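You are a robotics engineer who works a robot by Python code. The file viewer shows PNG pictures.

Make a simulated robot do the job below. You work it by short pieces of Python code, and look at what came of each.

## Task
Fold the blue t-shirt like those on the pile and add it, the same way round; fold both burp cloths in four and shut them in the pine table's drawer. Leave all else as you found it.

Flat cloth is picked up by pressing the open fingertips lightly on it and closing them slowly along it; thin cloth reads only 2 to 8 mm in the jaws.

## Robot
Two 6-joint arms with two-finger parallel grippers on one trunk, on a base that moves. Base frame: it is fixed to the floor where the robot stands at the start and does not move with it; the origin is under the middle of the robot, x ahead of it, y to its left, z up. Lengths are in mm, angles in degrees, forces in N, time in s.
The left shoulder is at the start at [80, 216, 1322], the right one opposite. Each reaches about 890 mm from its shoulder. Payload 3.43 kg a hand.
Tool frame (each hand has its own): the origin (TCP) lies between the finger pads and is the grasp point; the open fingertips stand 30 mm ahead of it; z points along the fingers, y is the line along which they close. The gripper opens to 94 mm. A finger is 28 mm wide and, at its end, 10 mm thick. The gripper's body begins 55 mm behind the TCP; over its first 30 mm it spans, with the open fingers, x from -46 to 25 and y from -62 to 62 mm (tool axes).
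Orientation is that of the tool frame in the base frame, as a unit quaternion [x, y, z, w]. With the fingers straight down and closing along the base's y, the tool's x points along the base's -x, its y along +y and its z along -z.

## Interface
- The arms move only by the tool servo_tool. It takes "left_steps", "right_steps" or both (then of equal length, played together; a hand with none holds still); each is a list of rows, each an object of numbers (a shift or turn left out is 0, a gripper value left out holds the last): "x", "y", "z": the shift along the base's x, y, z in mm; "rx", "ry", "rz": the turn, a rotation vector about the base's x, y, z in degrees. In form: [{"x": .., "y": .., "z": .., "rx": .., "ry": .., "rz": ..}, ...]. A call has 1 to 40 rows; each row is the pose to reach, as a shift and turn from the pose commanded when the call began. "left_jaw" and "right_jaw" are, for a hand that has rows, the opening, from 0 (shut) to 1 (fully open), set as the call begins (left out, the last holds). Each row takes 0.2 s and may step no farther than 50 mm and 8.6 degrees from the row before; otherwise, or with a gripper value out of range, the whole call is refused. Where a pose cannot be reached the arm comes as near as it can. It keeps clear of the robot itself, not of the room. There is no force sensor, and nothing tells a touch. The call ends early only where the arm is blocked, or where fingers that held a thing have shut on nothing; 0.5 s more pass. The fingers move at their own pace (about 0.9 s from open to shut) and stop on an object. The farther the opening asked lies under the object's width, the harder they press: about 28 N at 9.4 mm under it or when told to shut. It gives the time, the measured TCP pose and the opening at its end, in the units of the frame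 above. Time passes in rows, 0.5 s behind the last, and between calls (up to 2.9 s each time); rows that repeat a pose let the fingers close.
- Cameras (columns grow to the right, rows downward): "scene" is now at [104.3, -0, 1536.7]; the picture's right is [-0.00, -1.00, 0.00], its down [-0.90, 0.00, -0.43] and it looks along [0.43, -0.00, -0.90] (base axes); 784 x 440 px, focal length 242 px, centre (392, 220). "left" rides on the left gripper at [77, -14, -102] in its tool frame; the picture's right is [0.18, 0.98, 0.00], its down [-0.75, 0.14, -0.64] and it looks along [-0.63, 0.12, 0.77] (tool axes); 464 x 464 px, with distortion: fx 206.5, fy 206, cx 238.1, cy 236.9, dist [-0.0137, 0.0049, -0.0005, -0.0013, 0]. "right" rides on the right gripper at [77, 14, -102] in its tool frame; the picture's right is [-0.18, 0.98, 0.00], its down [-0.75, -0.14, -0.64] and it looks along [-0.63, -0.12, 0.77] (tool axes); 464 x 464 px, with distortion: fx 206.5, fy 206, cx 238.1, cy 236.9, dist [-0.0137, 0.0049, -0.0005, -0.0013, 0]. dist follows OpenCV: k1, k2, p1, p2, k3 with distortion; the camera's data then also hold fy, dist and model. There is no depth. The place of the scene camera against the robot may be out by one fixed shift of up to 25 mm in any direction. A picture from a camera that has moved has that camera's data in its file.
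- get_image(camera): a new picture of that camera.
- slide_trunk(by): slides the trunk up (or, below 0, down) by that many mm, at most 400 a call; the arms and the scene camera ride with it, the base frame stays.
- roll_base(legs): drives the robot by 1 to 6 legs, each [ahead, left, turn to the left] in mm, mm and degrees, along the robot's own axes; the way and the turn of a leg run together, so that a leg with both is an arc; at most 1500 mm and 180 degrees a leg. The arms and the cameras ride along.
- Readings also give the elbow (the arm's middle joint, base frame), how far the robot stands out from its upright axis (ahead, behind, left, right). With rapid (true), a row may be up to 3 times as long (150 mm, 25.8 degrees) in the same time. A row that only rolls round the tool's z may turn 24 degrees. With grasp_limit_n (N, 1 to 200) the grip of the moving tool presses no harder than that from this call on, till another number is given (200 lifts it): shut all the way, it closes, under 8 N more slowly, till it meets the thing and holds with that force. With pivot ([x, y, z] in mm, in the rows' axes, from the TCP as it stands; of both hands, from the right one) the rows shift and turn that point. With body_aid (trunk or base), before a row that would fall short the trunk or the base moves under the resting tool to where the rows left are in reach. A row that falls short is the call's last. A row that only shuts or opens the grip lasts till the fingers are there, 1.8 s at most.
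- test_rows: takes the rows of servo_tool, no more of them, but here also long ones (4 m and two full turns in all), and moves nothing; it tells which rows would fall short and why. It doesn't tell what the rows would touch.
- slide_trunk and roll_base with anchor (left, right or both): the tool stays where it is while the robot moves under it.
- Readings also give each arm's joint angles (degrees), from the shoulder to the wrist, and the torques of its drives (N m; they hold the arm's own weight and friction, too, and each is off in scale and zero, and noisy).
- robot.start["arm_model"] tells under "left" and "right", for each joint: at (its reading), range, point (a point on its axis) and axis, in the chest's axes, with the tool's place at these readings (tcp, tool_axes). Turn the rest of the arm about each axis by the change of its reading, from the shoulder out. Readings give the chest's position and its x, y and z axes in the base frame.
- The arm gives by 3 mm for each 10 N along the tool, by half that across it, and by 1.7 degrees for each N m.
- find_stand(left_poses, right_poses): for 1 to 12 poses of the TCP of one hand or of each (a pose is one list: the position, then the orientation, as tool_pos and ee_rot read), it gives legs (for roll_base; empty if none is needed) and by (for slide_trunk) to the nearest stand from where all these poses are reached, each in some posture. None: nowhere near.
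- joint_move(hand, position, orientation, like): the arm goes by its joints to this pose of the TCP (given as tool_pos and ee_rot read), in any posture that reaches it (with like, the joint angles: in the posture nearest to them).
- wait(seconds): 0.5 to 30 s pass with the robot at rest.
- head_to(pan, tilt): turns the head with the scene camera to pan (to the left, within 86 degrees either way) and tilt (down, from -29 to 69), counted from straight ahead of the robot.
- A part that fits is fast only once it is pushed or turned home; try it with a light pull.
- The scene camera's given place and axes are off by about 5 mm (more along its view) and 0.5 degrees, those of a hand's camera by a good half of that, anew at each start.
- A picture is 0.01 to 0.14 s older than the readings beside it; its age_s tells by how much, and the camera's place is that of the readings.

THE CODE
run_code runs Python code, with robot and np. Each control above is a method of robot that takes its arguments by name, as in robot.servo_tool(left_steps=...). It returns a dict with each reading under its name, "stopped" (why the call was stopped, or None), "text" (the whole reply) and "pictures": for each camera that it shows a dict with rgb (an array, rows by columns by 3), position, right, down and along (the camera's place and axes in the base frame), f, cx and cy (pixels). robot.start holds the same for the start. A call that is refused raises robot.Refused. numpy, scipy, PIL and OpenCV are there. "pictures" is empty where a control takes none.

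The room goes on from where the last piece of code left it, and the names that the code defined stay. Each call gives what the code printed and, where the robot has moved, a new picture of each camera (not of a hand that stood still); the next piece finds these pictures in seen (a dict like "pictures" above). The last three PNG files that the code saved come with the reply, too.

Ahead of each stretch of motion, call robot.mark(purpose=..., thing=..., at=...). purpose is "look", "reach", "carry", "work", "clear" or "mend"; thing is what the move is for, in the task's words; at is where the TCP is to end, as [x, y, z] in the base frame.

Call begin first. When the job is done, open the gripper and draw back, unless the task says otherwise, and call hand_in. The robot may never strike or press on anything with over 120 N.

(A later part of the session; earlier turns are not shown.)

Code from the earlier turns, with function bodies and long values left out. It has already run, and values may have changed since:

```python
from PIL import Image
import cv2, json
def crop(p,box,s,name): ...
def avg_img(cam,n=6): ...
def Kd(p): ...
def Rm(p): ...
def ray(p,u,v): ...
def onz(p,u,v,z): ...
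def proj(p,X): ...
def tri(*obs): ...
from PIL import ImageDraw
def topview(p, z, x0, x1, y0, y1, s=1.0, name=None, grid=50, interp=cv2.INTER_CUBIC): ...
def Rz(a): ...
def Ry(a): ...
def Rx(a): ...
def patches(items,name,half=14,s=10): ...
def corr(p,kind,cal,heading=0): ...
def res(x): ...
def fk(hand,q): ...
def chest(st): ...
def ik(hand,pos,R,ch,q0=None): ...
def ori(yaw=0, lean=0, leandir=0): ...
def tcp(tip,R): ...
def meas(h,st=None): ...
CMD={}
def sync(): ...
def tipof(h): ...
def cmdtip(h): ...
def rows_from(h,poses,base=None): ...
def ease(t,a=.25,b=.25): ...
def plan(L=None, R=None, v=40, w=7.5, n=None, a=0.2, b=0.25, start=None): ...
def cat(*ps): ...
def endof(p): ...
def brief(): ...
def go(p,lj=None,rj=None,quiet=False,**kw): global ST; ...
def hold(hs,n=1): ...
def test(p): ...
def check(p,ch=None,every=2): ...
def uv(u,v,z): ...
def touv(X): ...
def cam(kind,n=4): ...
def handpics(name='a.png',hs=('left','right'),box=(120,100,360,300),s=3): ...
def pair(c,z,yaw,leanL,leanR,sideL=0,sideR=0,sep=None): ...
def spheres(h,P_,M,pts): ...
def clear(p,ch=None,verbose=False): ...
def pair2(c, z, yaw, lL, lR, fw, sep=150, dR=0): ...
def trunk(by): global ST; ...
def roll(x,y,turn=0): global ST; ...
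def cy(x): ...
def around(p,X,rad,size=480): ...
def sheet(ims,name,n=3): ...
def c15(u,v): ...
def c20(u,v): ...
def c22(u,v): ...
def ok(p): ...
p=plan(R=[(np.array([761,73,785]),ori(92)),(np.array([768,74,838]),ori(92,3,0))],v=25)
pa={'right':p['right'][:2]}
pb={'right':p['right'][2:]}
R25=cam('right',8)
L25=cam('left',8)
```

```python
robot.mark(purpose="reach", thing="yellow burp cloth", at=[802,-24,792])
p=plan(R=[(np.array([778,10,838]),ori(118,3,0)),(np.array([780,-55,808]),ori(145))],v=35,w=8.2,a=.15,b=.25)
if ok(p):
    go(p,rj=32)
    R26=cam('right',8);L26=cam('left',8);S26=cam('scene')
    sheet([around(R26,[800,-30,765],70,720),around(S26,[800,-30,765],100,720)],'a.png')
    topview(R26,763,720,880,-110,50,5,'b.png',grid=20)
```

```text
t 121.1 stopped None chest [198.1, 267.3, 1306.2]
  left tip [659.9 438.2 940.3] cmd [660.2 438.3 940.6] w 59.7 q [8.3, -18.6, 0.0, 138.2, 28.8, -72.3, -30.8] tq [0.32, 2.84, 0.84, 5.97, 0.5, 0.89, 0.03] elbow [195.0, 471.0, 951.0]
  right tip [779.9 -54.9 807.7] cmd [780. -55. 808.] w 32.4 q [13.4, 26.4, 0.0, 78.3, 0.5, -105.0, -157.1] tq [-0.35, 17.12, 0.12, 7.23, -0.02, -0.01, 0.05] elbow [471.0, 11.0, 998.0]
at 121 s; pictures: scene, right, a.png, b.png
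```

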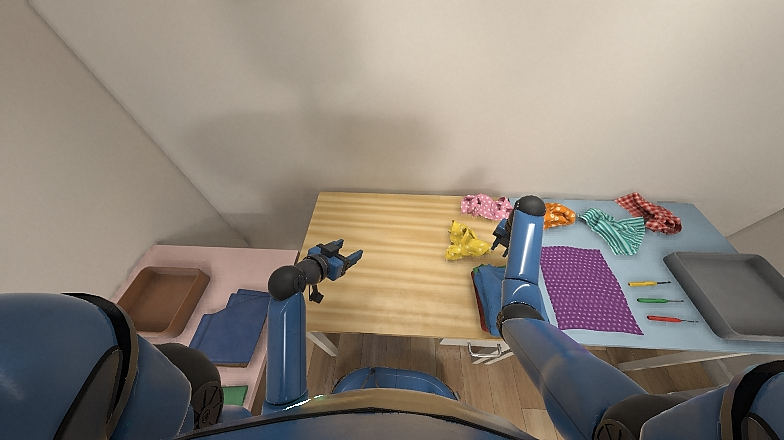

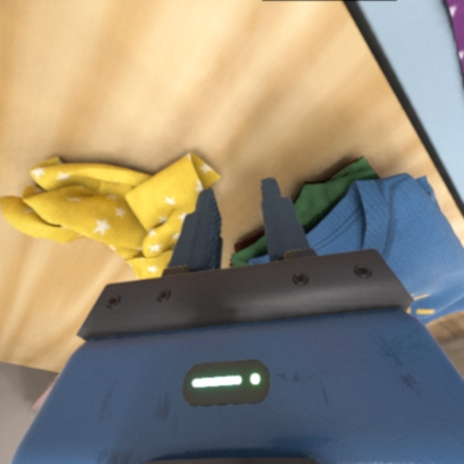

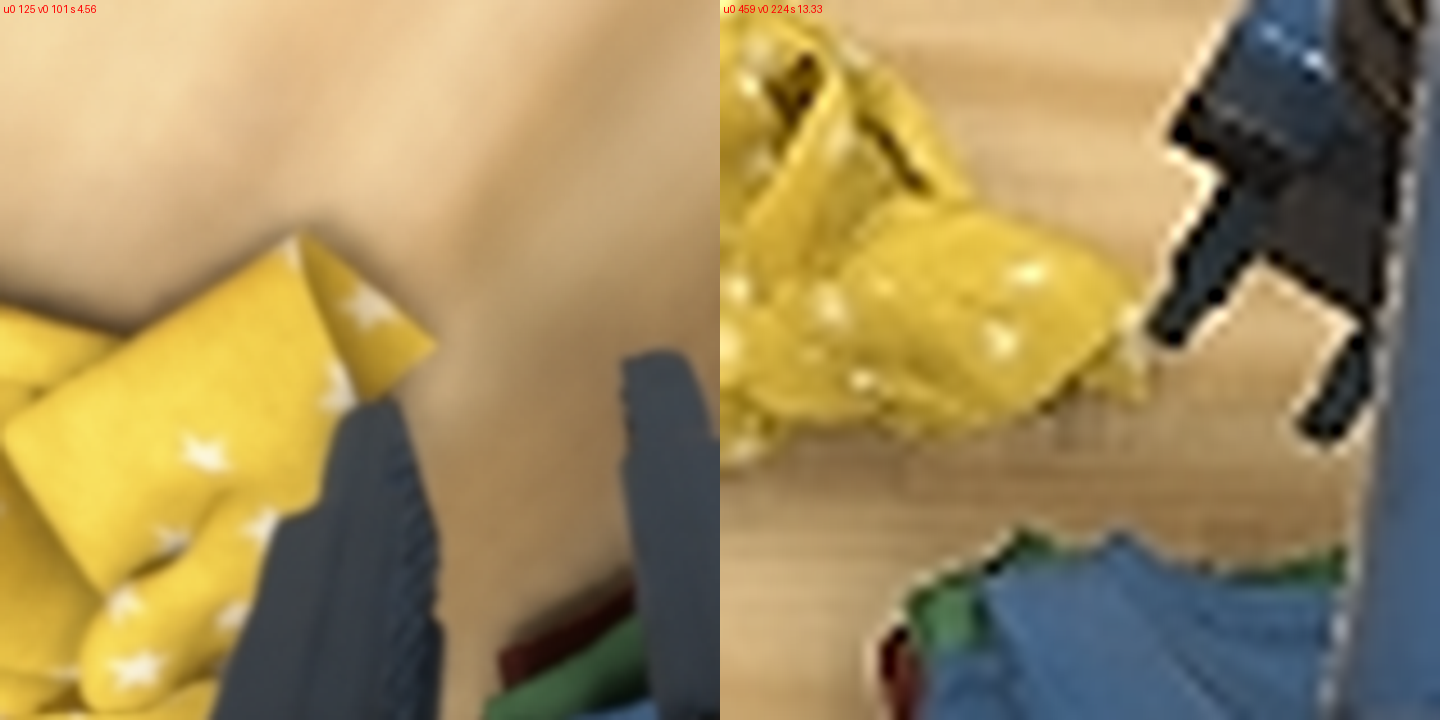

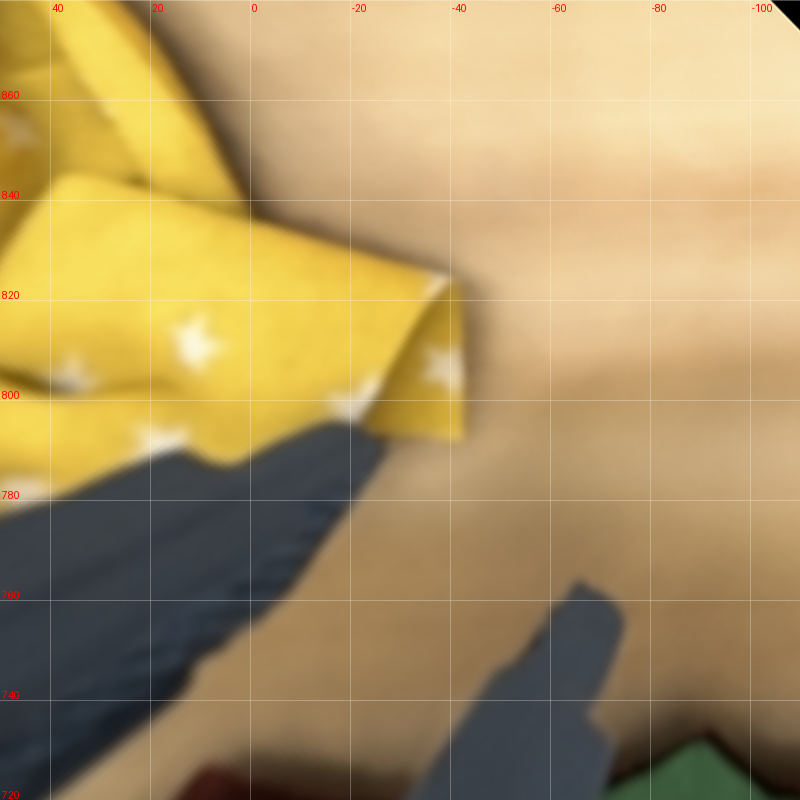

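```python
B=np.array([792,-42.5]);d=np.array([np.cos(np.radians(55)),np.sin(np.radians(55))])
p=plan(R=[(np.r_[B-19*d,775],ori(145)),(np.r_[B-14*d,765.5],ori(145)),(np.r_[B+24*d,765.5],ori(145))],v=12)
go(p,rj=32)
R27=cam('right',8)
sheet([around(R27,[805,-25,765],60,720)],'a.png')
topview(R27,763,720,880,-110,50,5,'b.png',grid=20)
```

```text
t 123.9 stopped None chest [198.0, 267.4, 1306.2]
  left tip [659.8 438.3 940.3] cmd [660.2 438.3 940.6] w 59.7 q [8.3, -18.6, 0.0, 138.2, 28.8, -72.3, -30.8] tq [0.53, 2.84, 0.98, 6.13, 0.57, 0.74, -0.02] elbow [195.0, 471.0, 951.0]
  right tip [805.  -23.2 764.7] cmd [805.8 -22.8 765.5] w 32.4 q [9.5, 29.4, 0.0, 65.7, 0.4, -95.2, -153.1] tq [-0.13, 17.77, 0.05, 7.15, 0.03, -0.05, -0.03] elbow [489.0, 22.0, 1009.0]
at 124 s; pictures: scene, right, a.png, b.png
```

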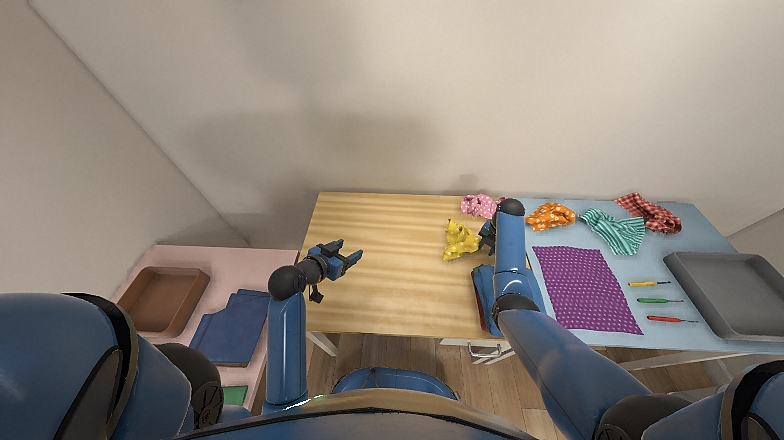

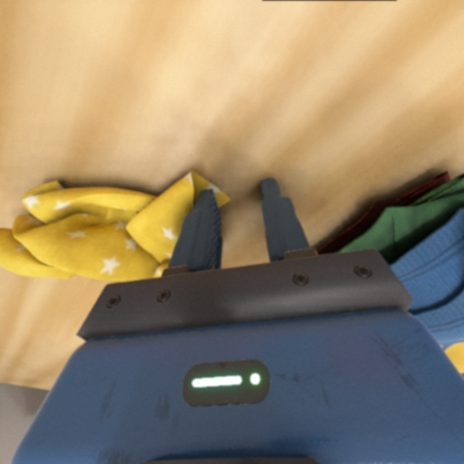

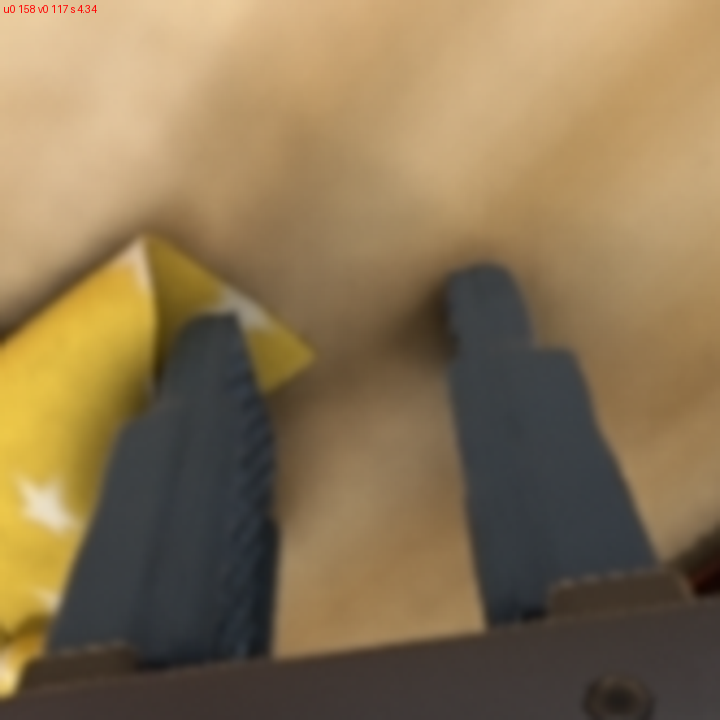

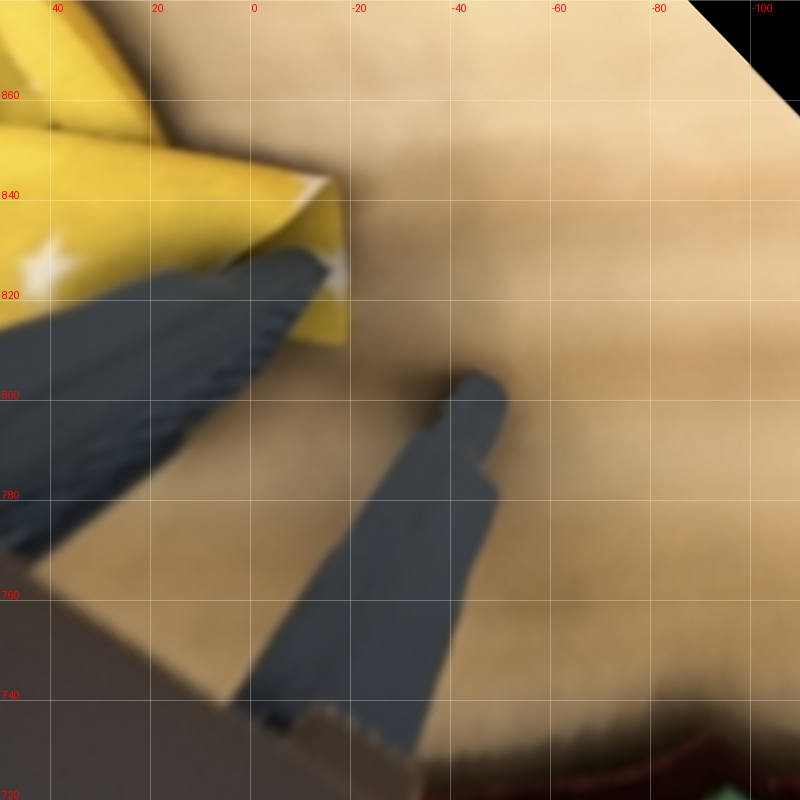

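```python
B=np.array([811,-19.5]);d=np.array([np.cos(np.radians(60)),np.sin(np.radians(60))]);g=B+26*d
t0=cmdtip('right')[0]
M=ori(150,2.5,60)
p=plan(R=[(t0+[-2,-3,16],ori(146)),(np.r_[g-6*d,788],M),(np.r_[g,774],M),(np.r_[g,761],M)],v=14,b=.3)
go(p,rj=36)
R28=cam('right',4)
a=around(R28,np.r_[g,765],50,720)
go(hold(('right',),4),rj=0,grasp_limit_n=25)
R29=cam('right',4)
sheet([a,around(R29,np.r_[g,765],50,720)],'a.png')
```

```text
t 125.9 stopped None chest [196.9, 267.8, 1306.3]
  left tip [658.9 438.5 940.6] cmd [660.2 438.3 940.6] w 59.7 q [8.3, -18.6, 0.0, 138.2, 28.8, -72.3, -30.8] tq [0.7, 2.98, 0.32, 6.38, 0.5, 0.83, 0.02] elbow [195.0, 471.0, 951.0]
  right tip [823.5   2.8 762.9] cmd [824.   3. 761.] w 36.3 q [7.5, 31.6, 0.0, 61.5, 2.7, -92.0, -156.2] tq [0.01, 16.03, 0.06, 5.46, -0.04, 0.03, 0.01] elbow [501.0, 28.0, 1017.0]
t 127.8 stopped None chest [197.1, 268.1, 1306.2]
  left tip [659.  438.6 940.5] cmd [660.2 438.3 940.6] w 59.7 q [8.3, -18.6, 0.0, 138.2, 28.8, -72.3, -30.8] tq [0.38, 3.39, 0.38, 5.92, 0.55, 0.84, -0.05] elbow [195.0, 471.0, 951.0]
  right tip [824.4   3.3 763.6] cmd [824.   3. 761.] w 3.1 q [7.4, 31.5, 0.0, 61.8, 2.7, -92.0, -156.2] tq [0.68, 14.83, 0.09, 4.92, -0.46, -0.1, -0.02] elbow [501.0, 28.0, 1017.0]
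at 128 s; pictures: scene, right, a.png
```

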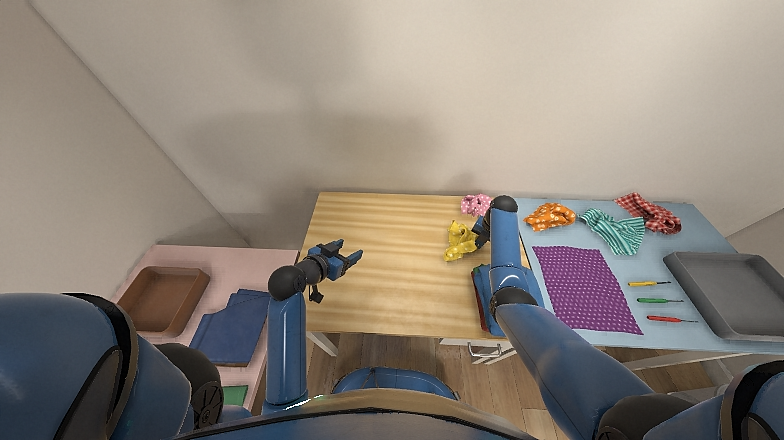

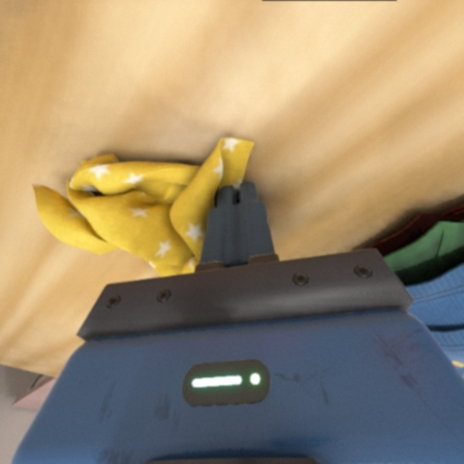

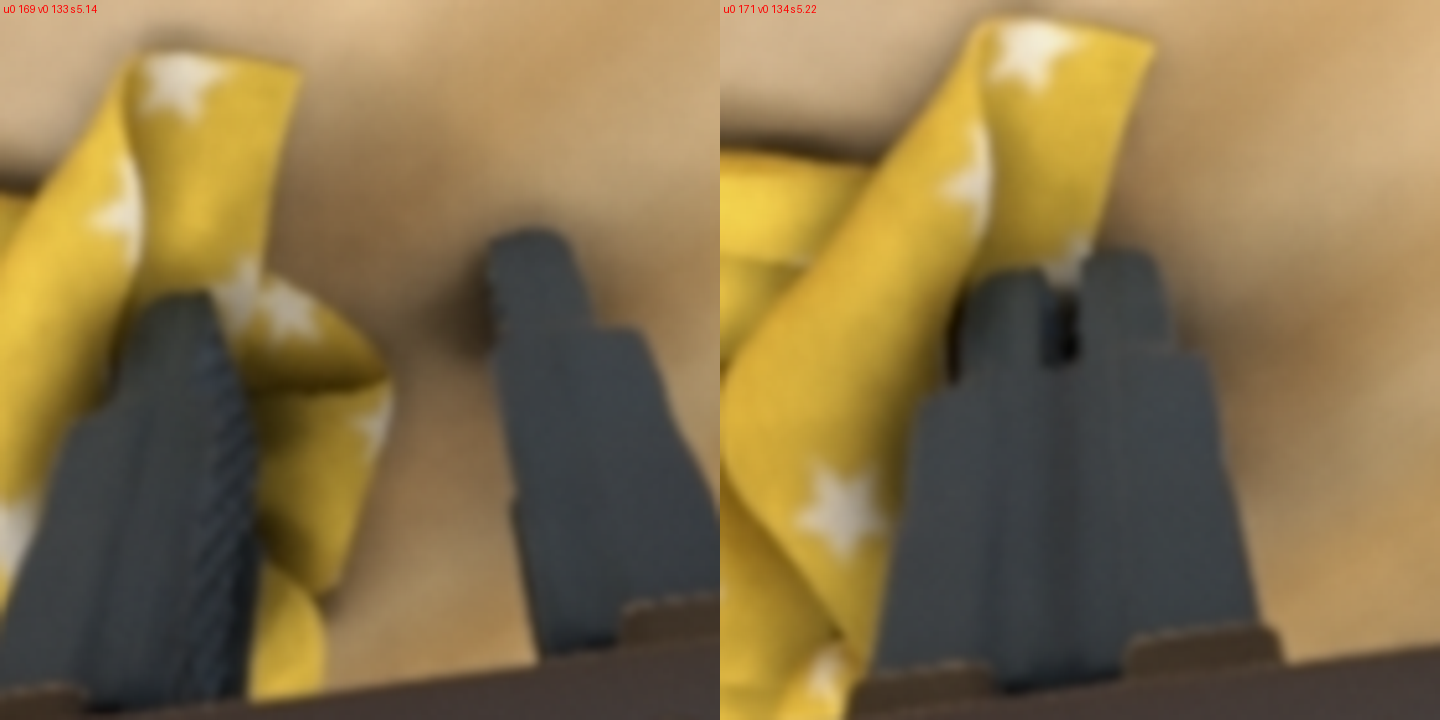

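```python
robot.mark(purpose="carry", thing="yellow burp cloth", at=[725,265,1190])
p=plan(R=[(np.array([826,30,850]),ori(145,8,20)),(np.array([810,150,1010]),ori(128,38,20)),(np.array([750,275,1175]),ori(115,68,25))],v=45,w=7)
clear(p);check(p,every=5)
if ok(p):
    go(p)
    S30=cam('scene',8);L30=cam('left',8);R30=cam('right',8)
    sheet([around(S30,[750,275,980],230,720),around(L30,[750,275,980],230,720)],'a.png')
```

```text
arm gap [321, 321, 321, 321, 319, 311, 300, 289, 277, 263, 243, 224, 209, 200, 196, 195]
over table [83, 102, 132, 165, 165, 165, 165, 164, 162, 161, 160, 159, 159, 159, 160, 160]
right 0 [823.   3. 798.] q [   7.   31.    0.   63.    2.  -93. -156.] err 0.0 elbow [ 500.   30. 1017.]
right 5 [812.  72. 950.] q [   2.   24.    0.  100.    9. -105. -135.] err 0.0 elbow [463.  49. 991.]
right 10 [ 772.  191. 1095.] q [ -11.   19.    0.  129.    9.  -98. -106.] err 0.0 elbow [433.  86. 977.]
right 15 [ 725.  263. 1186.] q [-24.  20.   0. 140.  -0. -92. -90.] err 0.0 elbow [422. 121. 978.]
t 131.4 stopped None chest [198.0, 267.6, 1306.2]
  left tip [659.8 438.4 940.2] cmd [660.2 438.3 940.6] w 59.7 q [8.3, -18.6, 0.0, 138.2, 28.8, -72.3, -30.8] tq [0.56, 3.06, 0.64, 6.31, 0.59, 0.78, -0.03] elbow [195.0, 471.0, 951.0]
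  right tip [ 749.3  275.  1174.8] cmd [ 750.  275. 1175.] w 3.1 q [-24.6, 19.3, 0.0, 140.5, -0.4, -91.5, -89.6] tq [0.17, 12.35, 0.4, 4.81, 0.07, 1.18, -0.02] elbow [421.0, 120.0, 977.0]
at 132 s; pictures: scene, right, a.png
```

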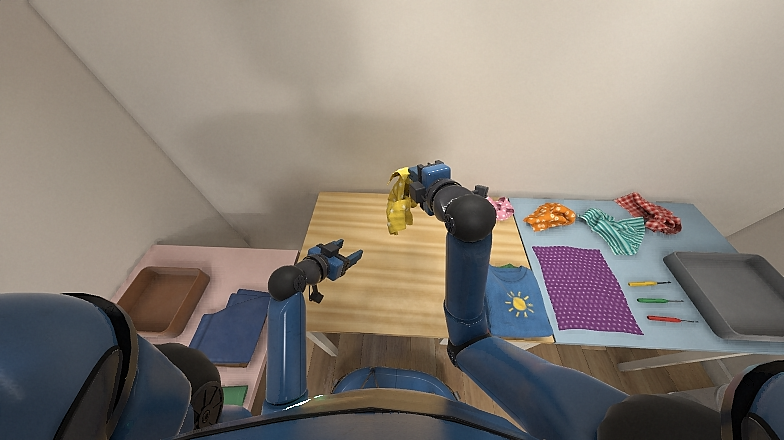

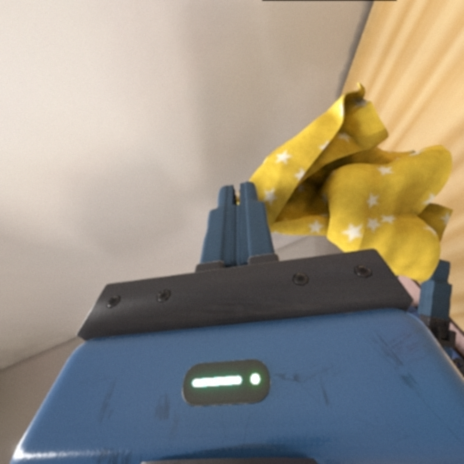

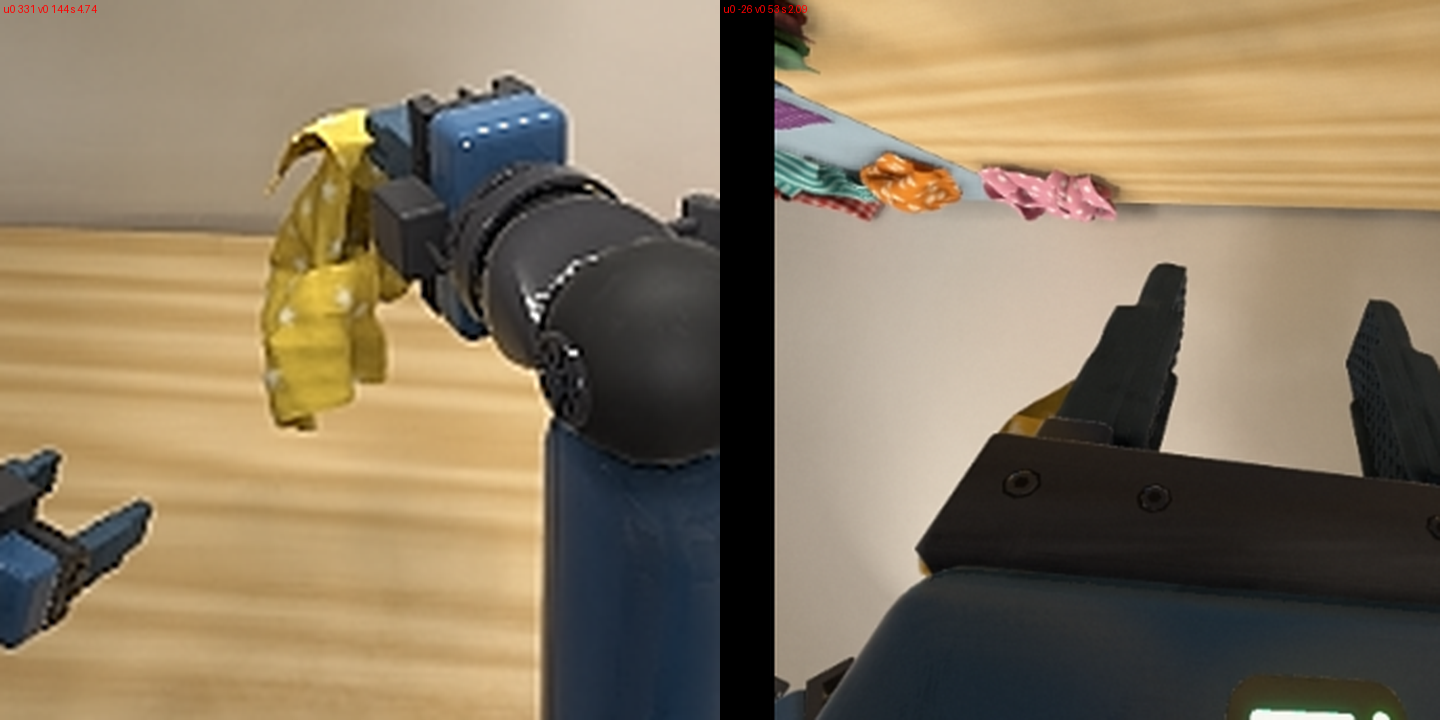

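```python
crop(R30,(230,60,464,300),4,'a.png')
crop(S30,(375,155,435,245),10,'b.png')
for z in(900,950,1000,1050): 
    X=onz(S30,393,233,z);print(z,X,proj(R30,X))
```

```text
900 [753.6 319.7 900. ] [[453.1 141.6]]
950 [719.  315.9 950. ] [[449.4 173.3]]
1000 [ 684.4  312.2 1000. ] [[444.7 213.9]]
1050 [ 649.9  308.4 1050. ] [[438.4 268. ]]
at 132 s; pictures: a.png, b.png
```

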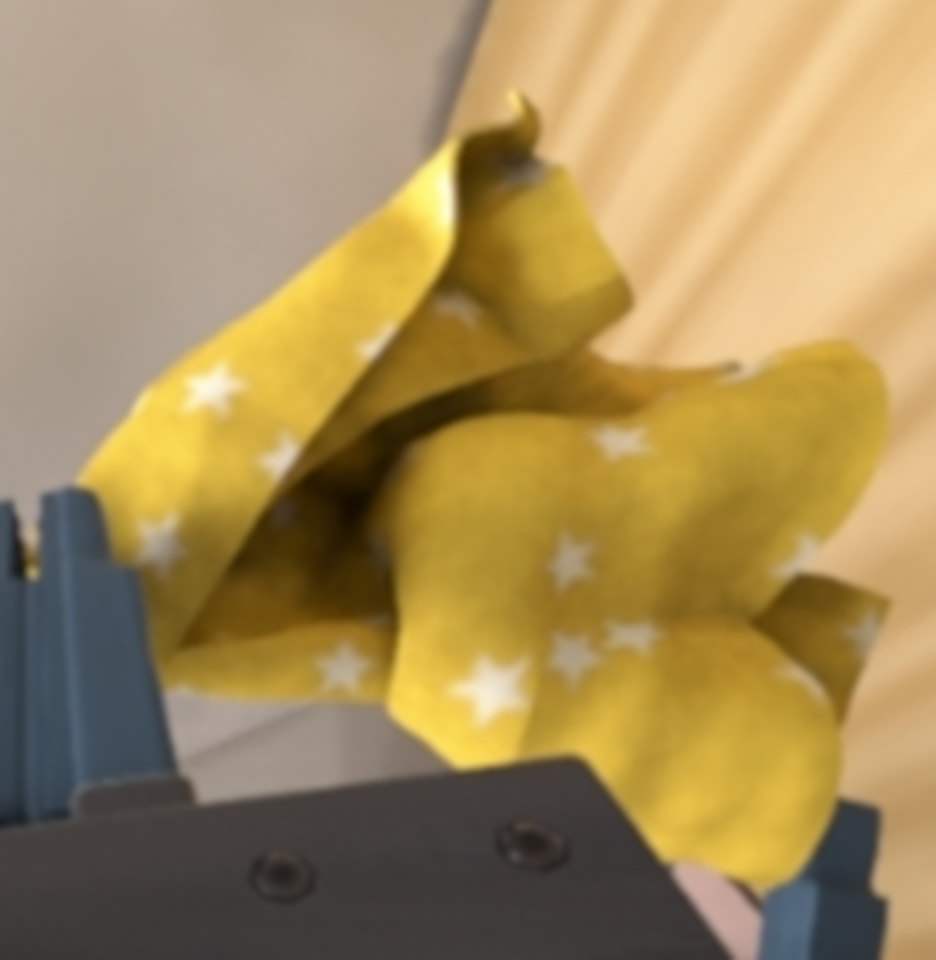

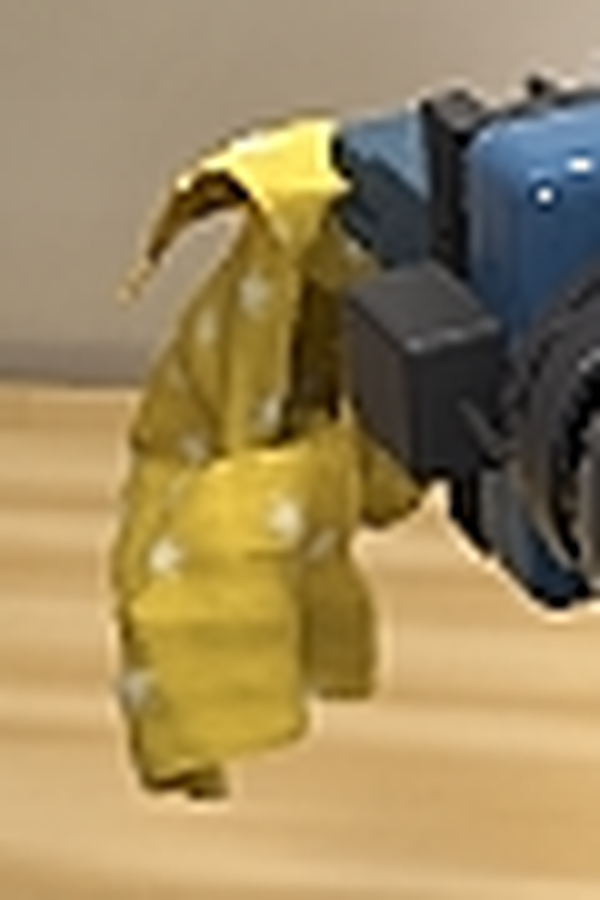

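```python
robot.mark(purpose="work", thing="yellow burp cloth", at=[725,265,1190])
P0,M0=CMD['right']
seq=[(0,0,30),(0,0,-100),(0,0,40),(0,0,-100),(0,0,40),(0,0,-100),(0,0,10),(0,0,0)]
p={'right':[(P0+np.array(s,float),M0) for s in seq]}
go(p,rapid=True)
S31=cam('scene',8);L31=cam('left',8);R31=cam('right',8)
crop(R31,(230,60,464,300),4,'a.png')
crop(S31,(370,155,440,265),9,'b.png')
```

```text
t 135.6 stopped None chest [197.6, 267.2, 1306.2]
  left tip [659.5 438.  940.4] cmd [660.2 438.3 940.6] w 59.7 q [8.3, -18.6, 0.0, 138.2, 28.8, -72.3, -30.8] tq [0.49, 2.63, 0.56, 6.06, 0.49, 0.86, 0.07] elbow [194.0, 471.0, 951.0]
  right tip [ 748.8  274.  1175.3] cmd [ 750.  275. 1175.] w 2.7 q [-24.4, 19.4, 0.0, 140.6, -0.3, -91.7, -89.7] tq [-0.22, 12.36, 0.15, 4.37, -0.04, 1.18, 0.0] elbow [421.0, 120.0, 977.0]
at 138 s; pictures: scene, a.png, b.png
```

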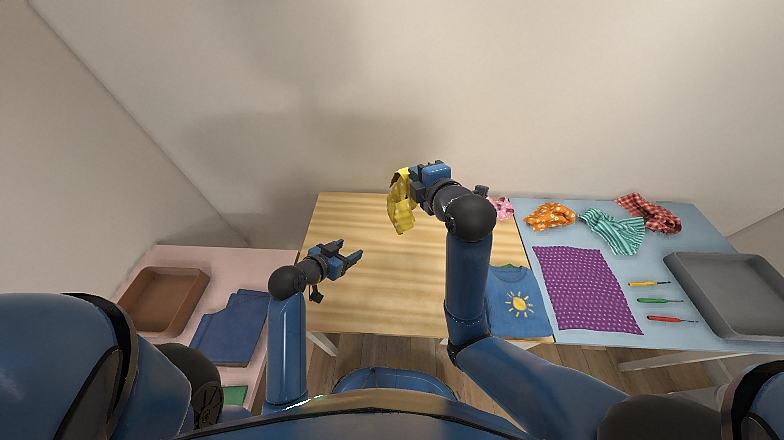

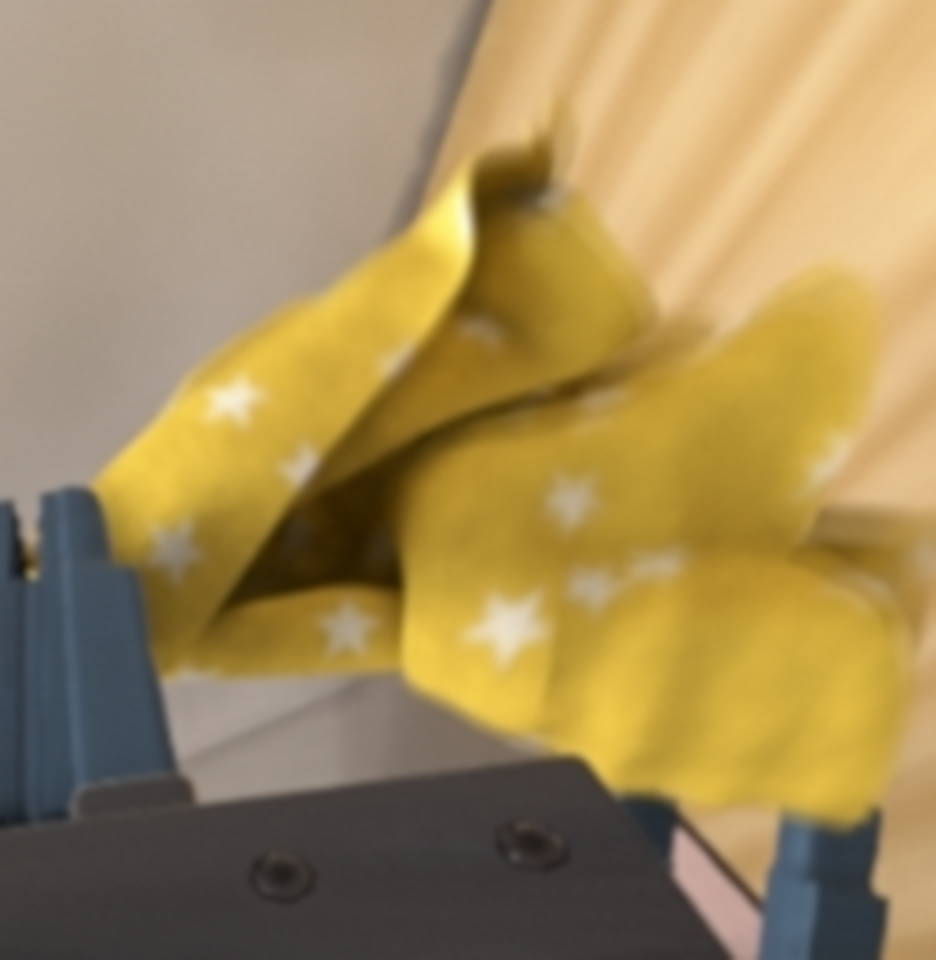

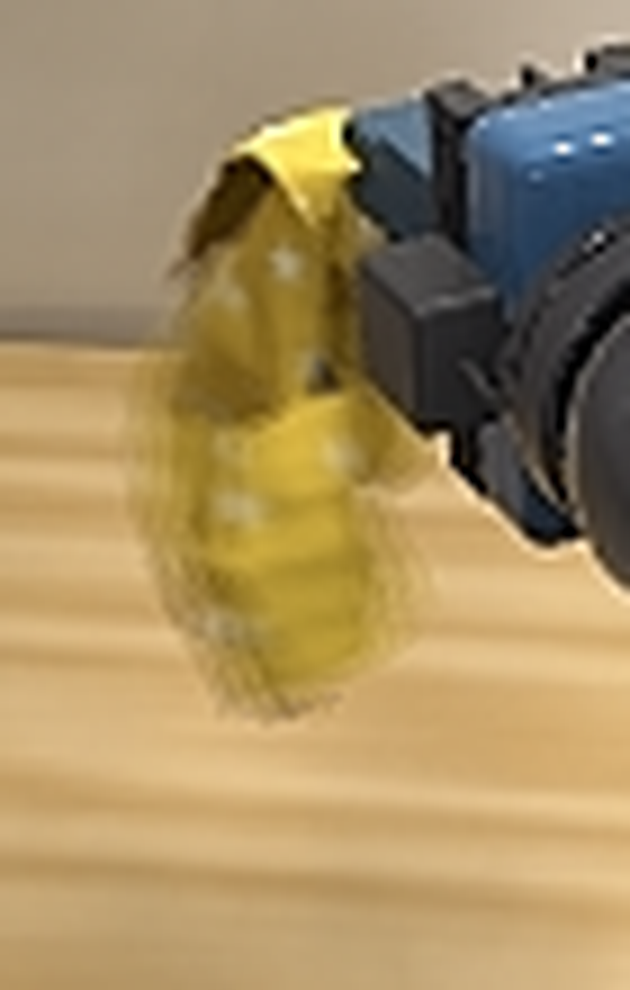

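```python
robot.mark(purpose="reach", thing="yellow burp cloth", at=[720,330,940])
ML=ori(-28,86,-28)
p=plan(L=[(np.array([655,385,945]),ML)],v=30,w=6)
clear(p);check(p,every=20)
if ok(p):
    go(p,lj=50)
    ST=robot.wait(seconds=2)
    S32=cam('scene',3);L32=cam('left',3);R32=cam('right',3)
    crop(R32,(230,60,464,300),4,'a.png')
    crop(S32,(350,155,440,265),9,'b.png')
    crop(L32,(0,100,400,464),2.5,'c.png')
```

```text
arm gap [196, 198, 201, 204, 199, 195, 193]
over table [160, 145, 130, 115, 100, 88, 84]
left 0 [637. 445. 957.] q [  8. -20.   0. 138.  30. -69. -32.] err 0.0 elbow [188. 470. 953.]
left 6 [629. 399. 947.] q [  3. -29.   0. 124.  75. -33. -75.] err 0.0 elbow [129. 475. 972.]
t 139.7 stopped None chest [198.0, 267.5, 1306.2]
  left tip [654.8 385.  944.9] cmd [655. 385. 945.] w 50.7 q [2.6, -29.3, 0.0, 124.0, 75.3, -32.8, -75.1] tq [1.22, -0.55, 0.21, 7.08, 0.75, 0.23, -0.01] elbow [129.0, 475.0, 972.0]
  right tip [ 749.3  274.4 1174.7] cmd [ 750.  275. 1175.] w 2.7 q [-24.5, 19.3, 0.0, 140.5, -0.3, -91.6, -89.7] tq [-0.05, 12.35, 0.04, 4.35, -0.03, 1.09, -0.01] elbow [421.0, 120.0, 977.0]
at 142 s; pictures: scene, left, a.png, b.png, c.png
```

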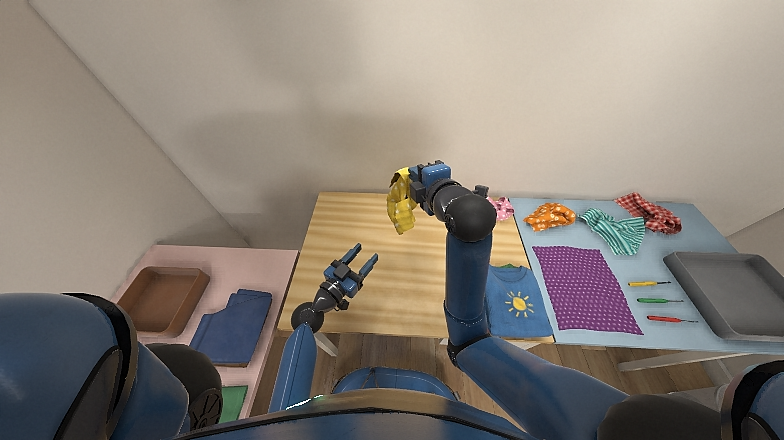

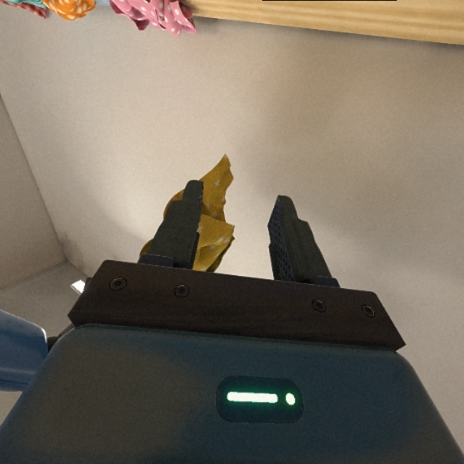

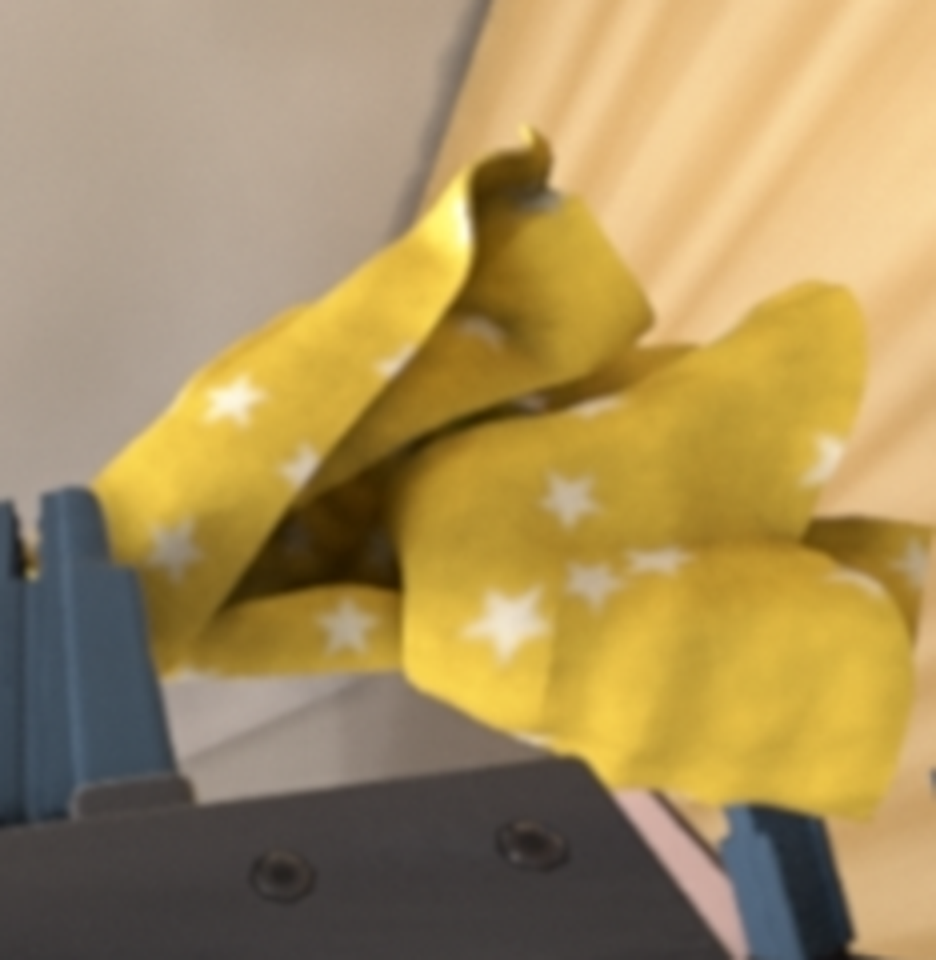

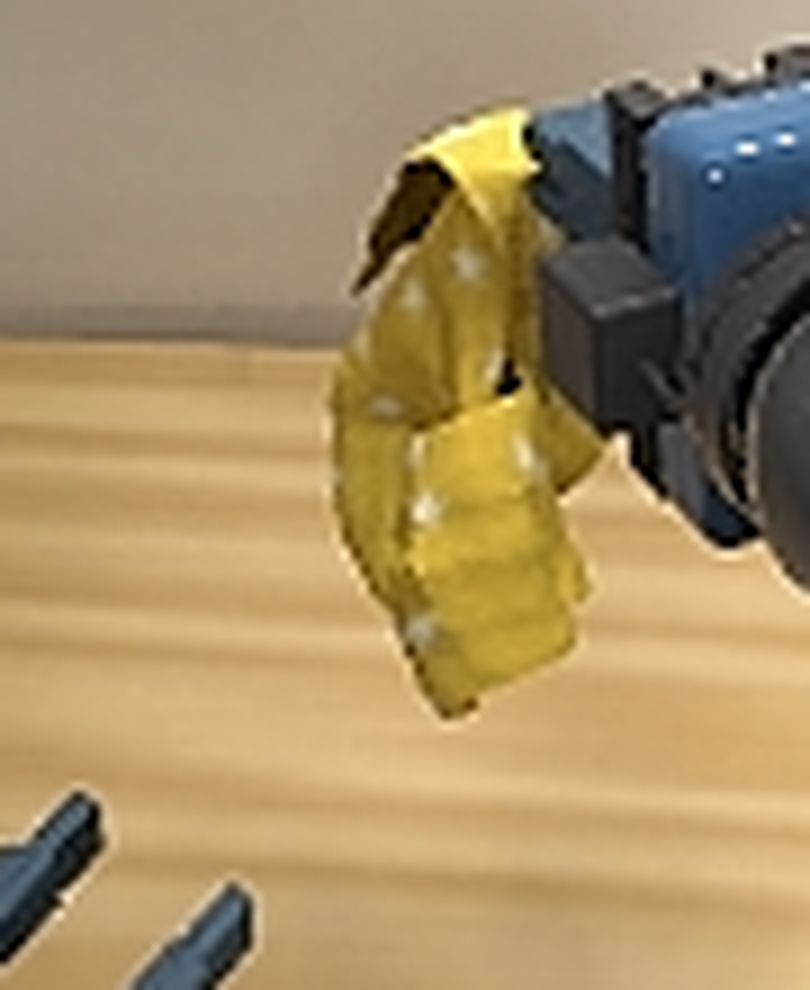

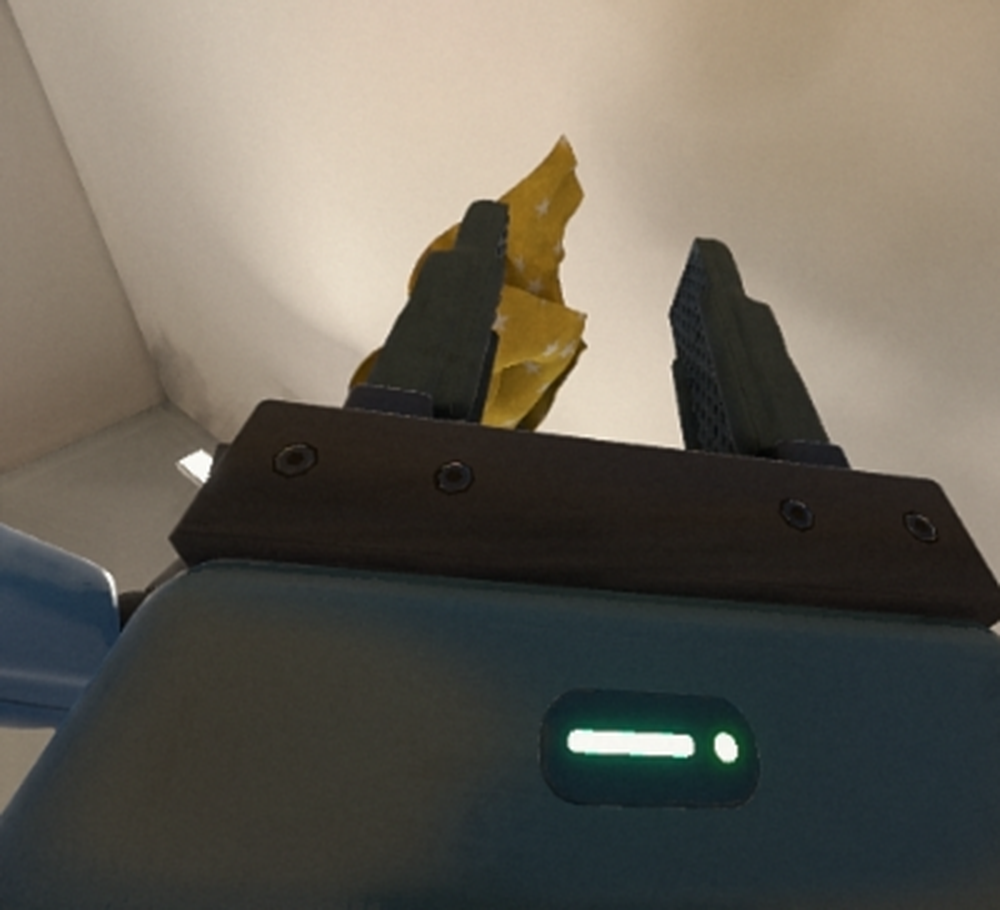

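```python
print('low',tri((L32,224.8,153.5),(R32,463.5,191)))
X=tri((L32,224.8,153.5),(R32,463.5,191))[0];print(proj(S32,X),(proj(S32,X)-[350,155]+.5)*9)
print('2nd',tri((L32,233.8,225.5),(R32,448.5,264.5)))
X=tri((L32,233.8,225.5),(R32,448.5,264.5))[0];print((proj(S32,X)-[350,155]+.5)*9)
print('low side',tri((L32,233,177.5),(S32,399,234)))
print('top flap',tri((R32,361,91),(S32,389,187.3)))
print('side',tri((R32,393,140),(S32,417,204)))
crop(L32,(170,135,270,285),7,'a.png')
```

```text
low (array([701.2, 339.1, 926.7]), [3.6, 3.6])
[[384.9 241.4]] [[318.6 781.8]]
2nd (array([638.6, 389.9, 953.5]), [1.4, 1.4])
[[132.2 887. ]]
low side (array([726.2, 318.7, 953.9]), [23.2, 23.2])
top flap (array([919.3, 345.8, 914. ]), [23.0, 23.0])
side (array([ 738.5,  251.9, 1064.9]), [2.5, 2.5])
at 142 s; pictures: a.png
```

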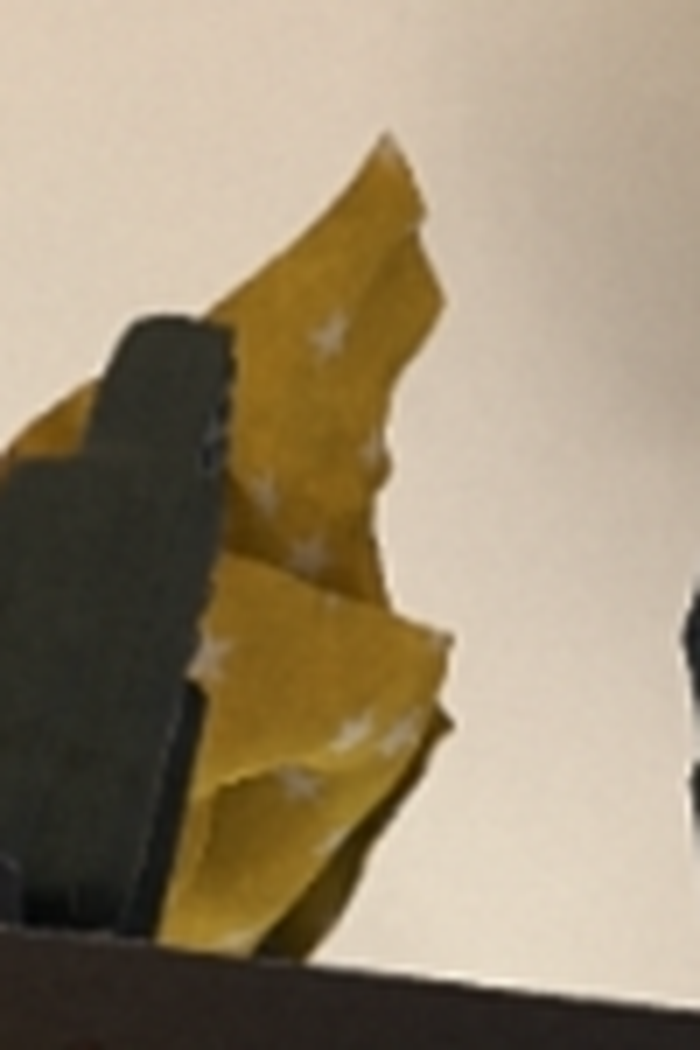

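```python
def epi(src,pts,dst,box,s,name=None,rng=range(120,420,20)):
    im=Image.fromarray(dst['rgb']).crop(box);im=im.resize((int(im.width*s),int(im.height*s)),Image.LANCZOS);D=ImageDraw.Draw(im)
    cols=[(255,0,0),(0,0,255),(0,160,0),(255,0,255)]
    for k,(u,v) in enumerate(pts):
        o,r=ray(src,u,v)
        for t in rng:
            x,y=(proj(dst,o+r*t)[0]-box[:2]+.5)*s
            D.ellipse([x-2,y-2,x+2,y+2],fill=cols[k%4]);D.text((x+3,y-10),str(t),fill=cols[k%4])
    if name: im.save(name)
    return im
def along(src,u,v,t): o,r=ray(src,u,v);return o+r*t
pts=[(224.8,153.5),(233,177.5),(234.5,225.5)]
epi(L32,pts,S32,(365,160,435,255),11,'a.png')
epi(L32,pts,R32,(330,100,464,300),5,'b.png')
```

```text
at 142 s; pictures: a.png, b.png
```

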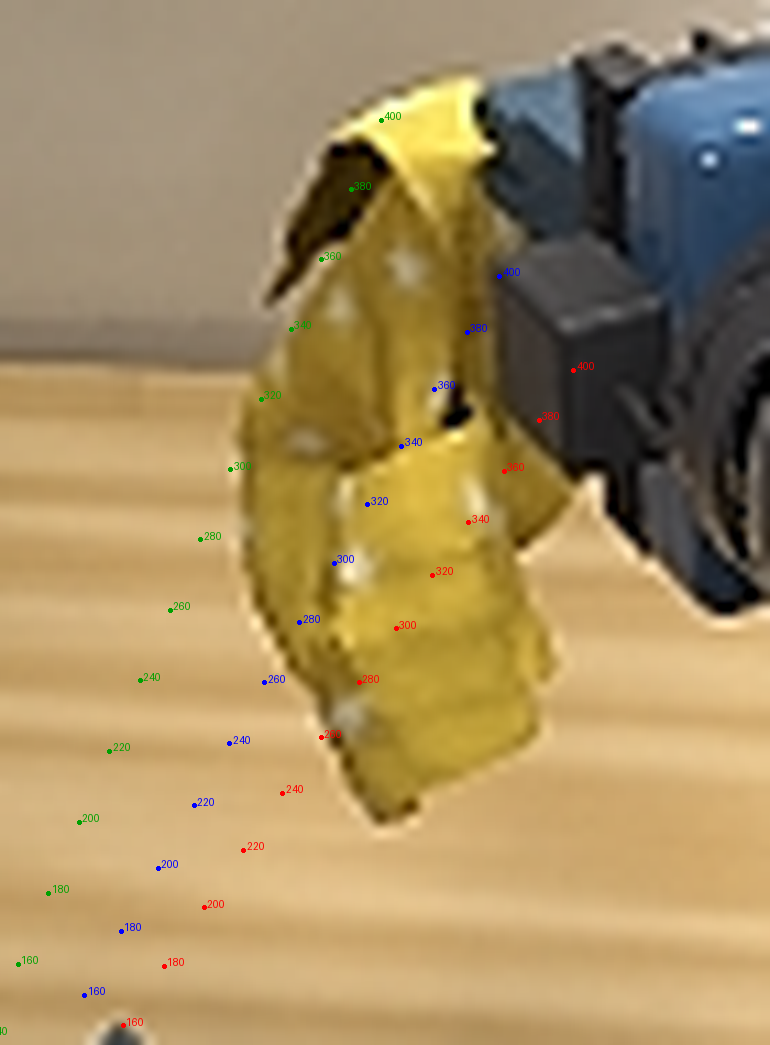

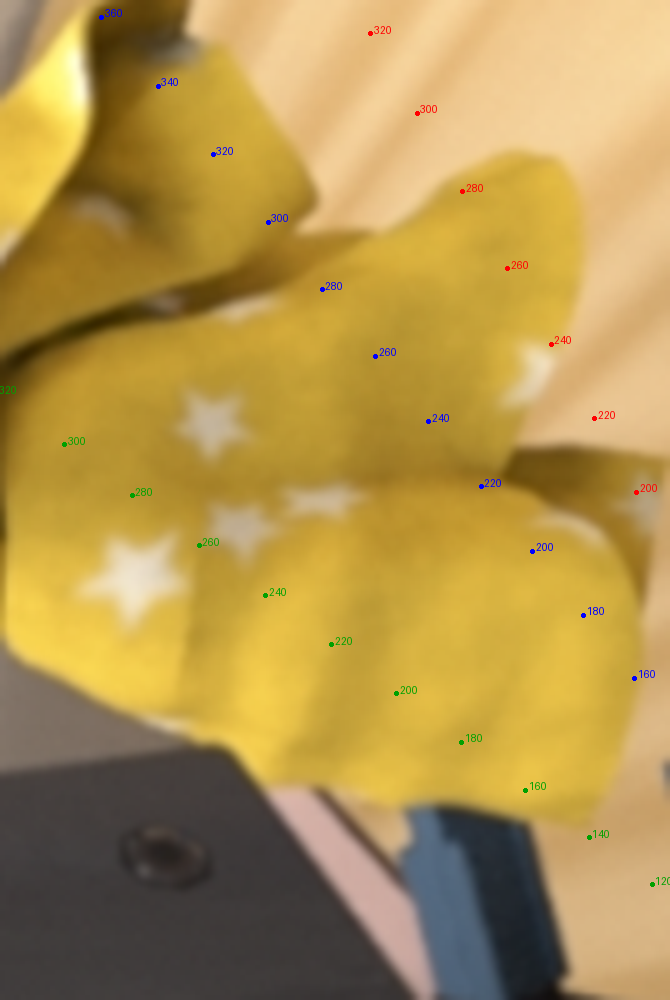

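```python
def ymask(p):
    hsv=cv2.cvtColor(p['rgb'],cv2.COLOR_RGB2HSV);return (hsv[...,0]>18)&(hsv[...,0]<32)&(hsv[...,1]>160)
for i in range(3):
    q=cam('left',1);m=ymask(q);m[:100]=0;v,u=np.nonzero(m);print(u[v.argmin()],v.min(),m.sum())
S33=cam('scene',3);L33=cam('left',3);R33=cam('right',3)
epi(S33,[(399.5,234),(402.5,232.7),(413.5,226),(415,220)],L33,(130,100,300,290),5,'a.png',rng=range(600,860,20))
crop(S33,(365,160,435,255),11,'b.png')
```

```text
223 158 2572
223 158 2569
223 158 2592
at 142 s; pictures: a.png, b.png
```

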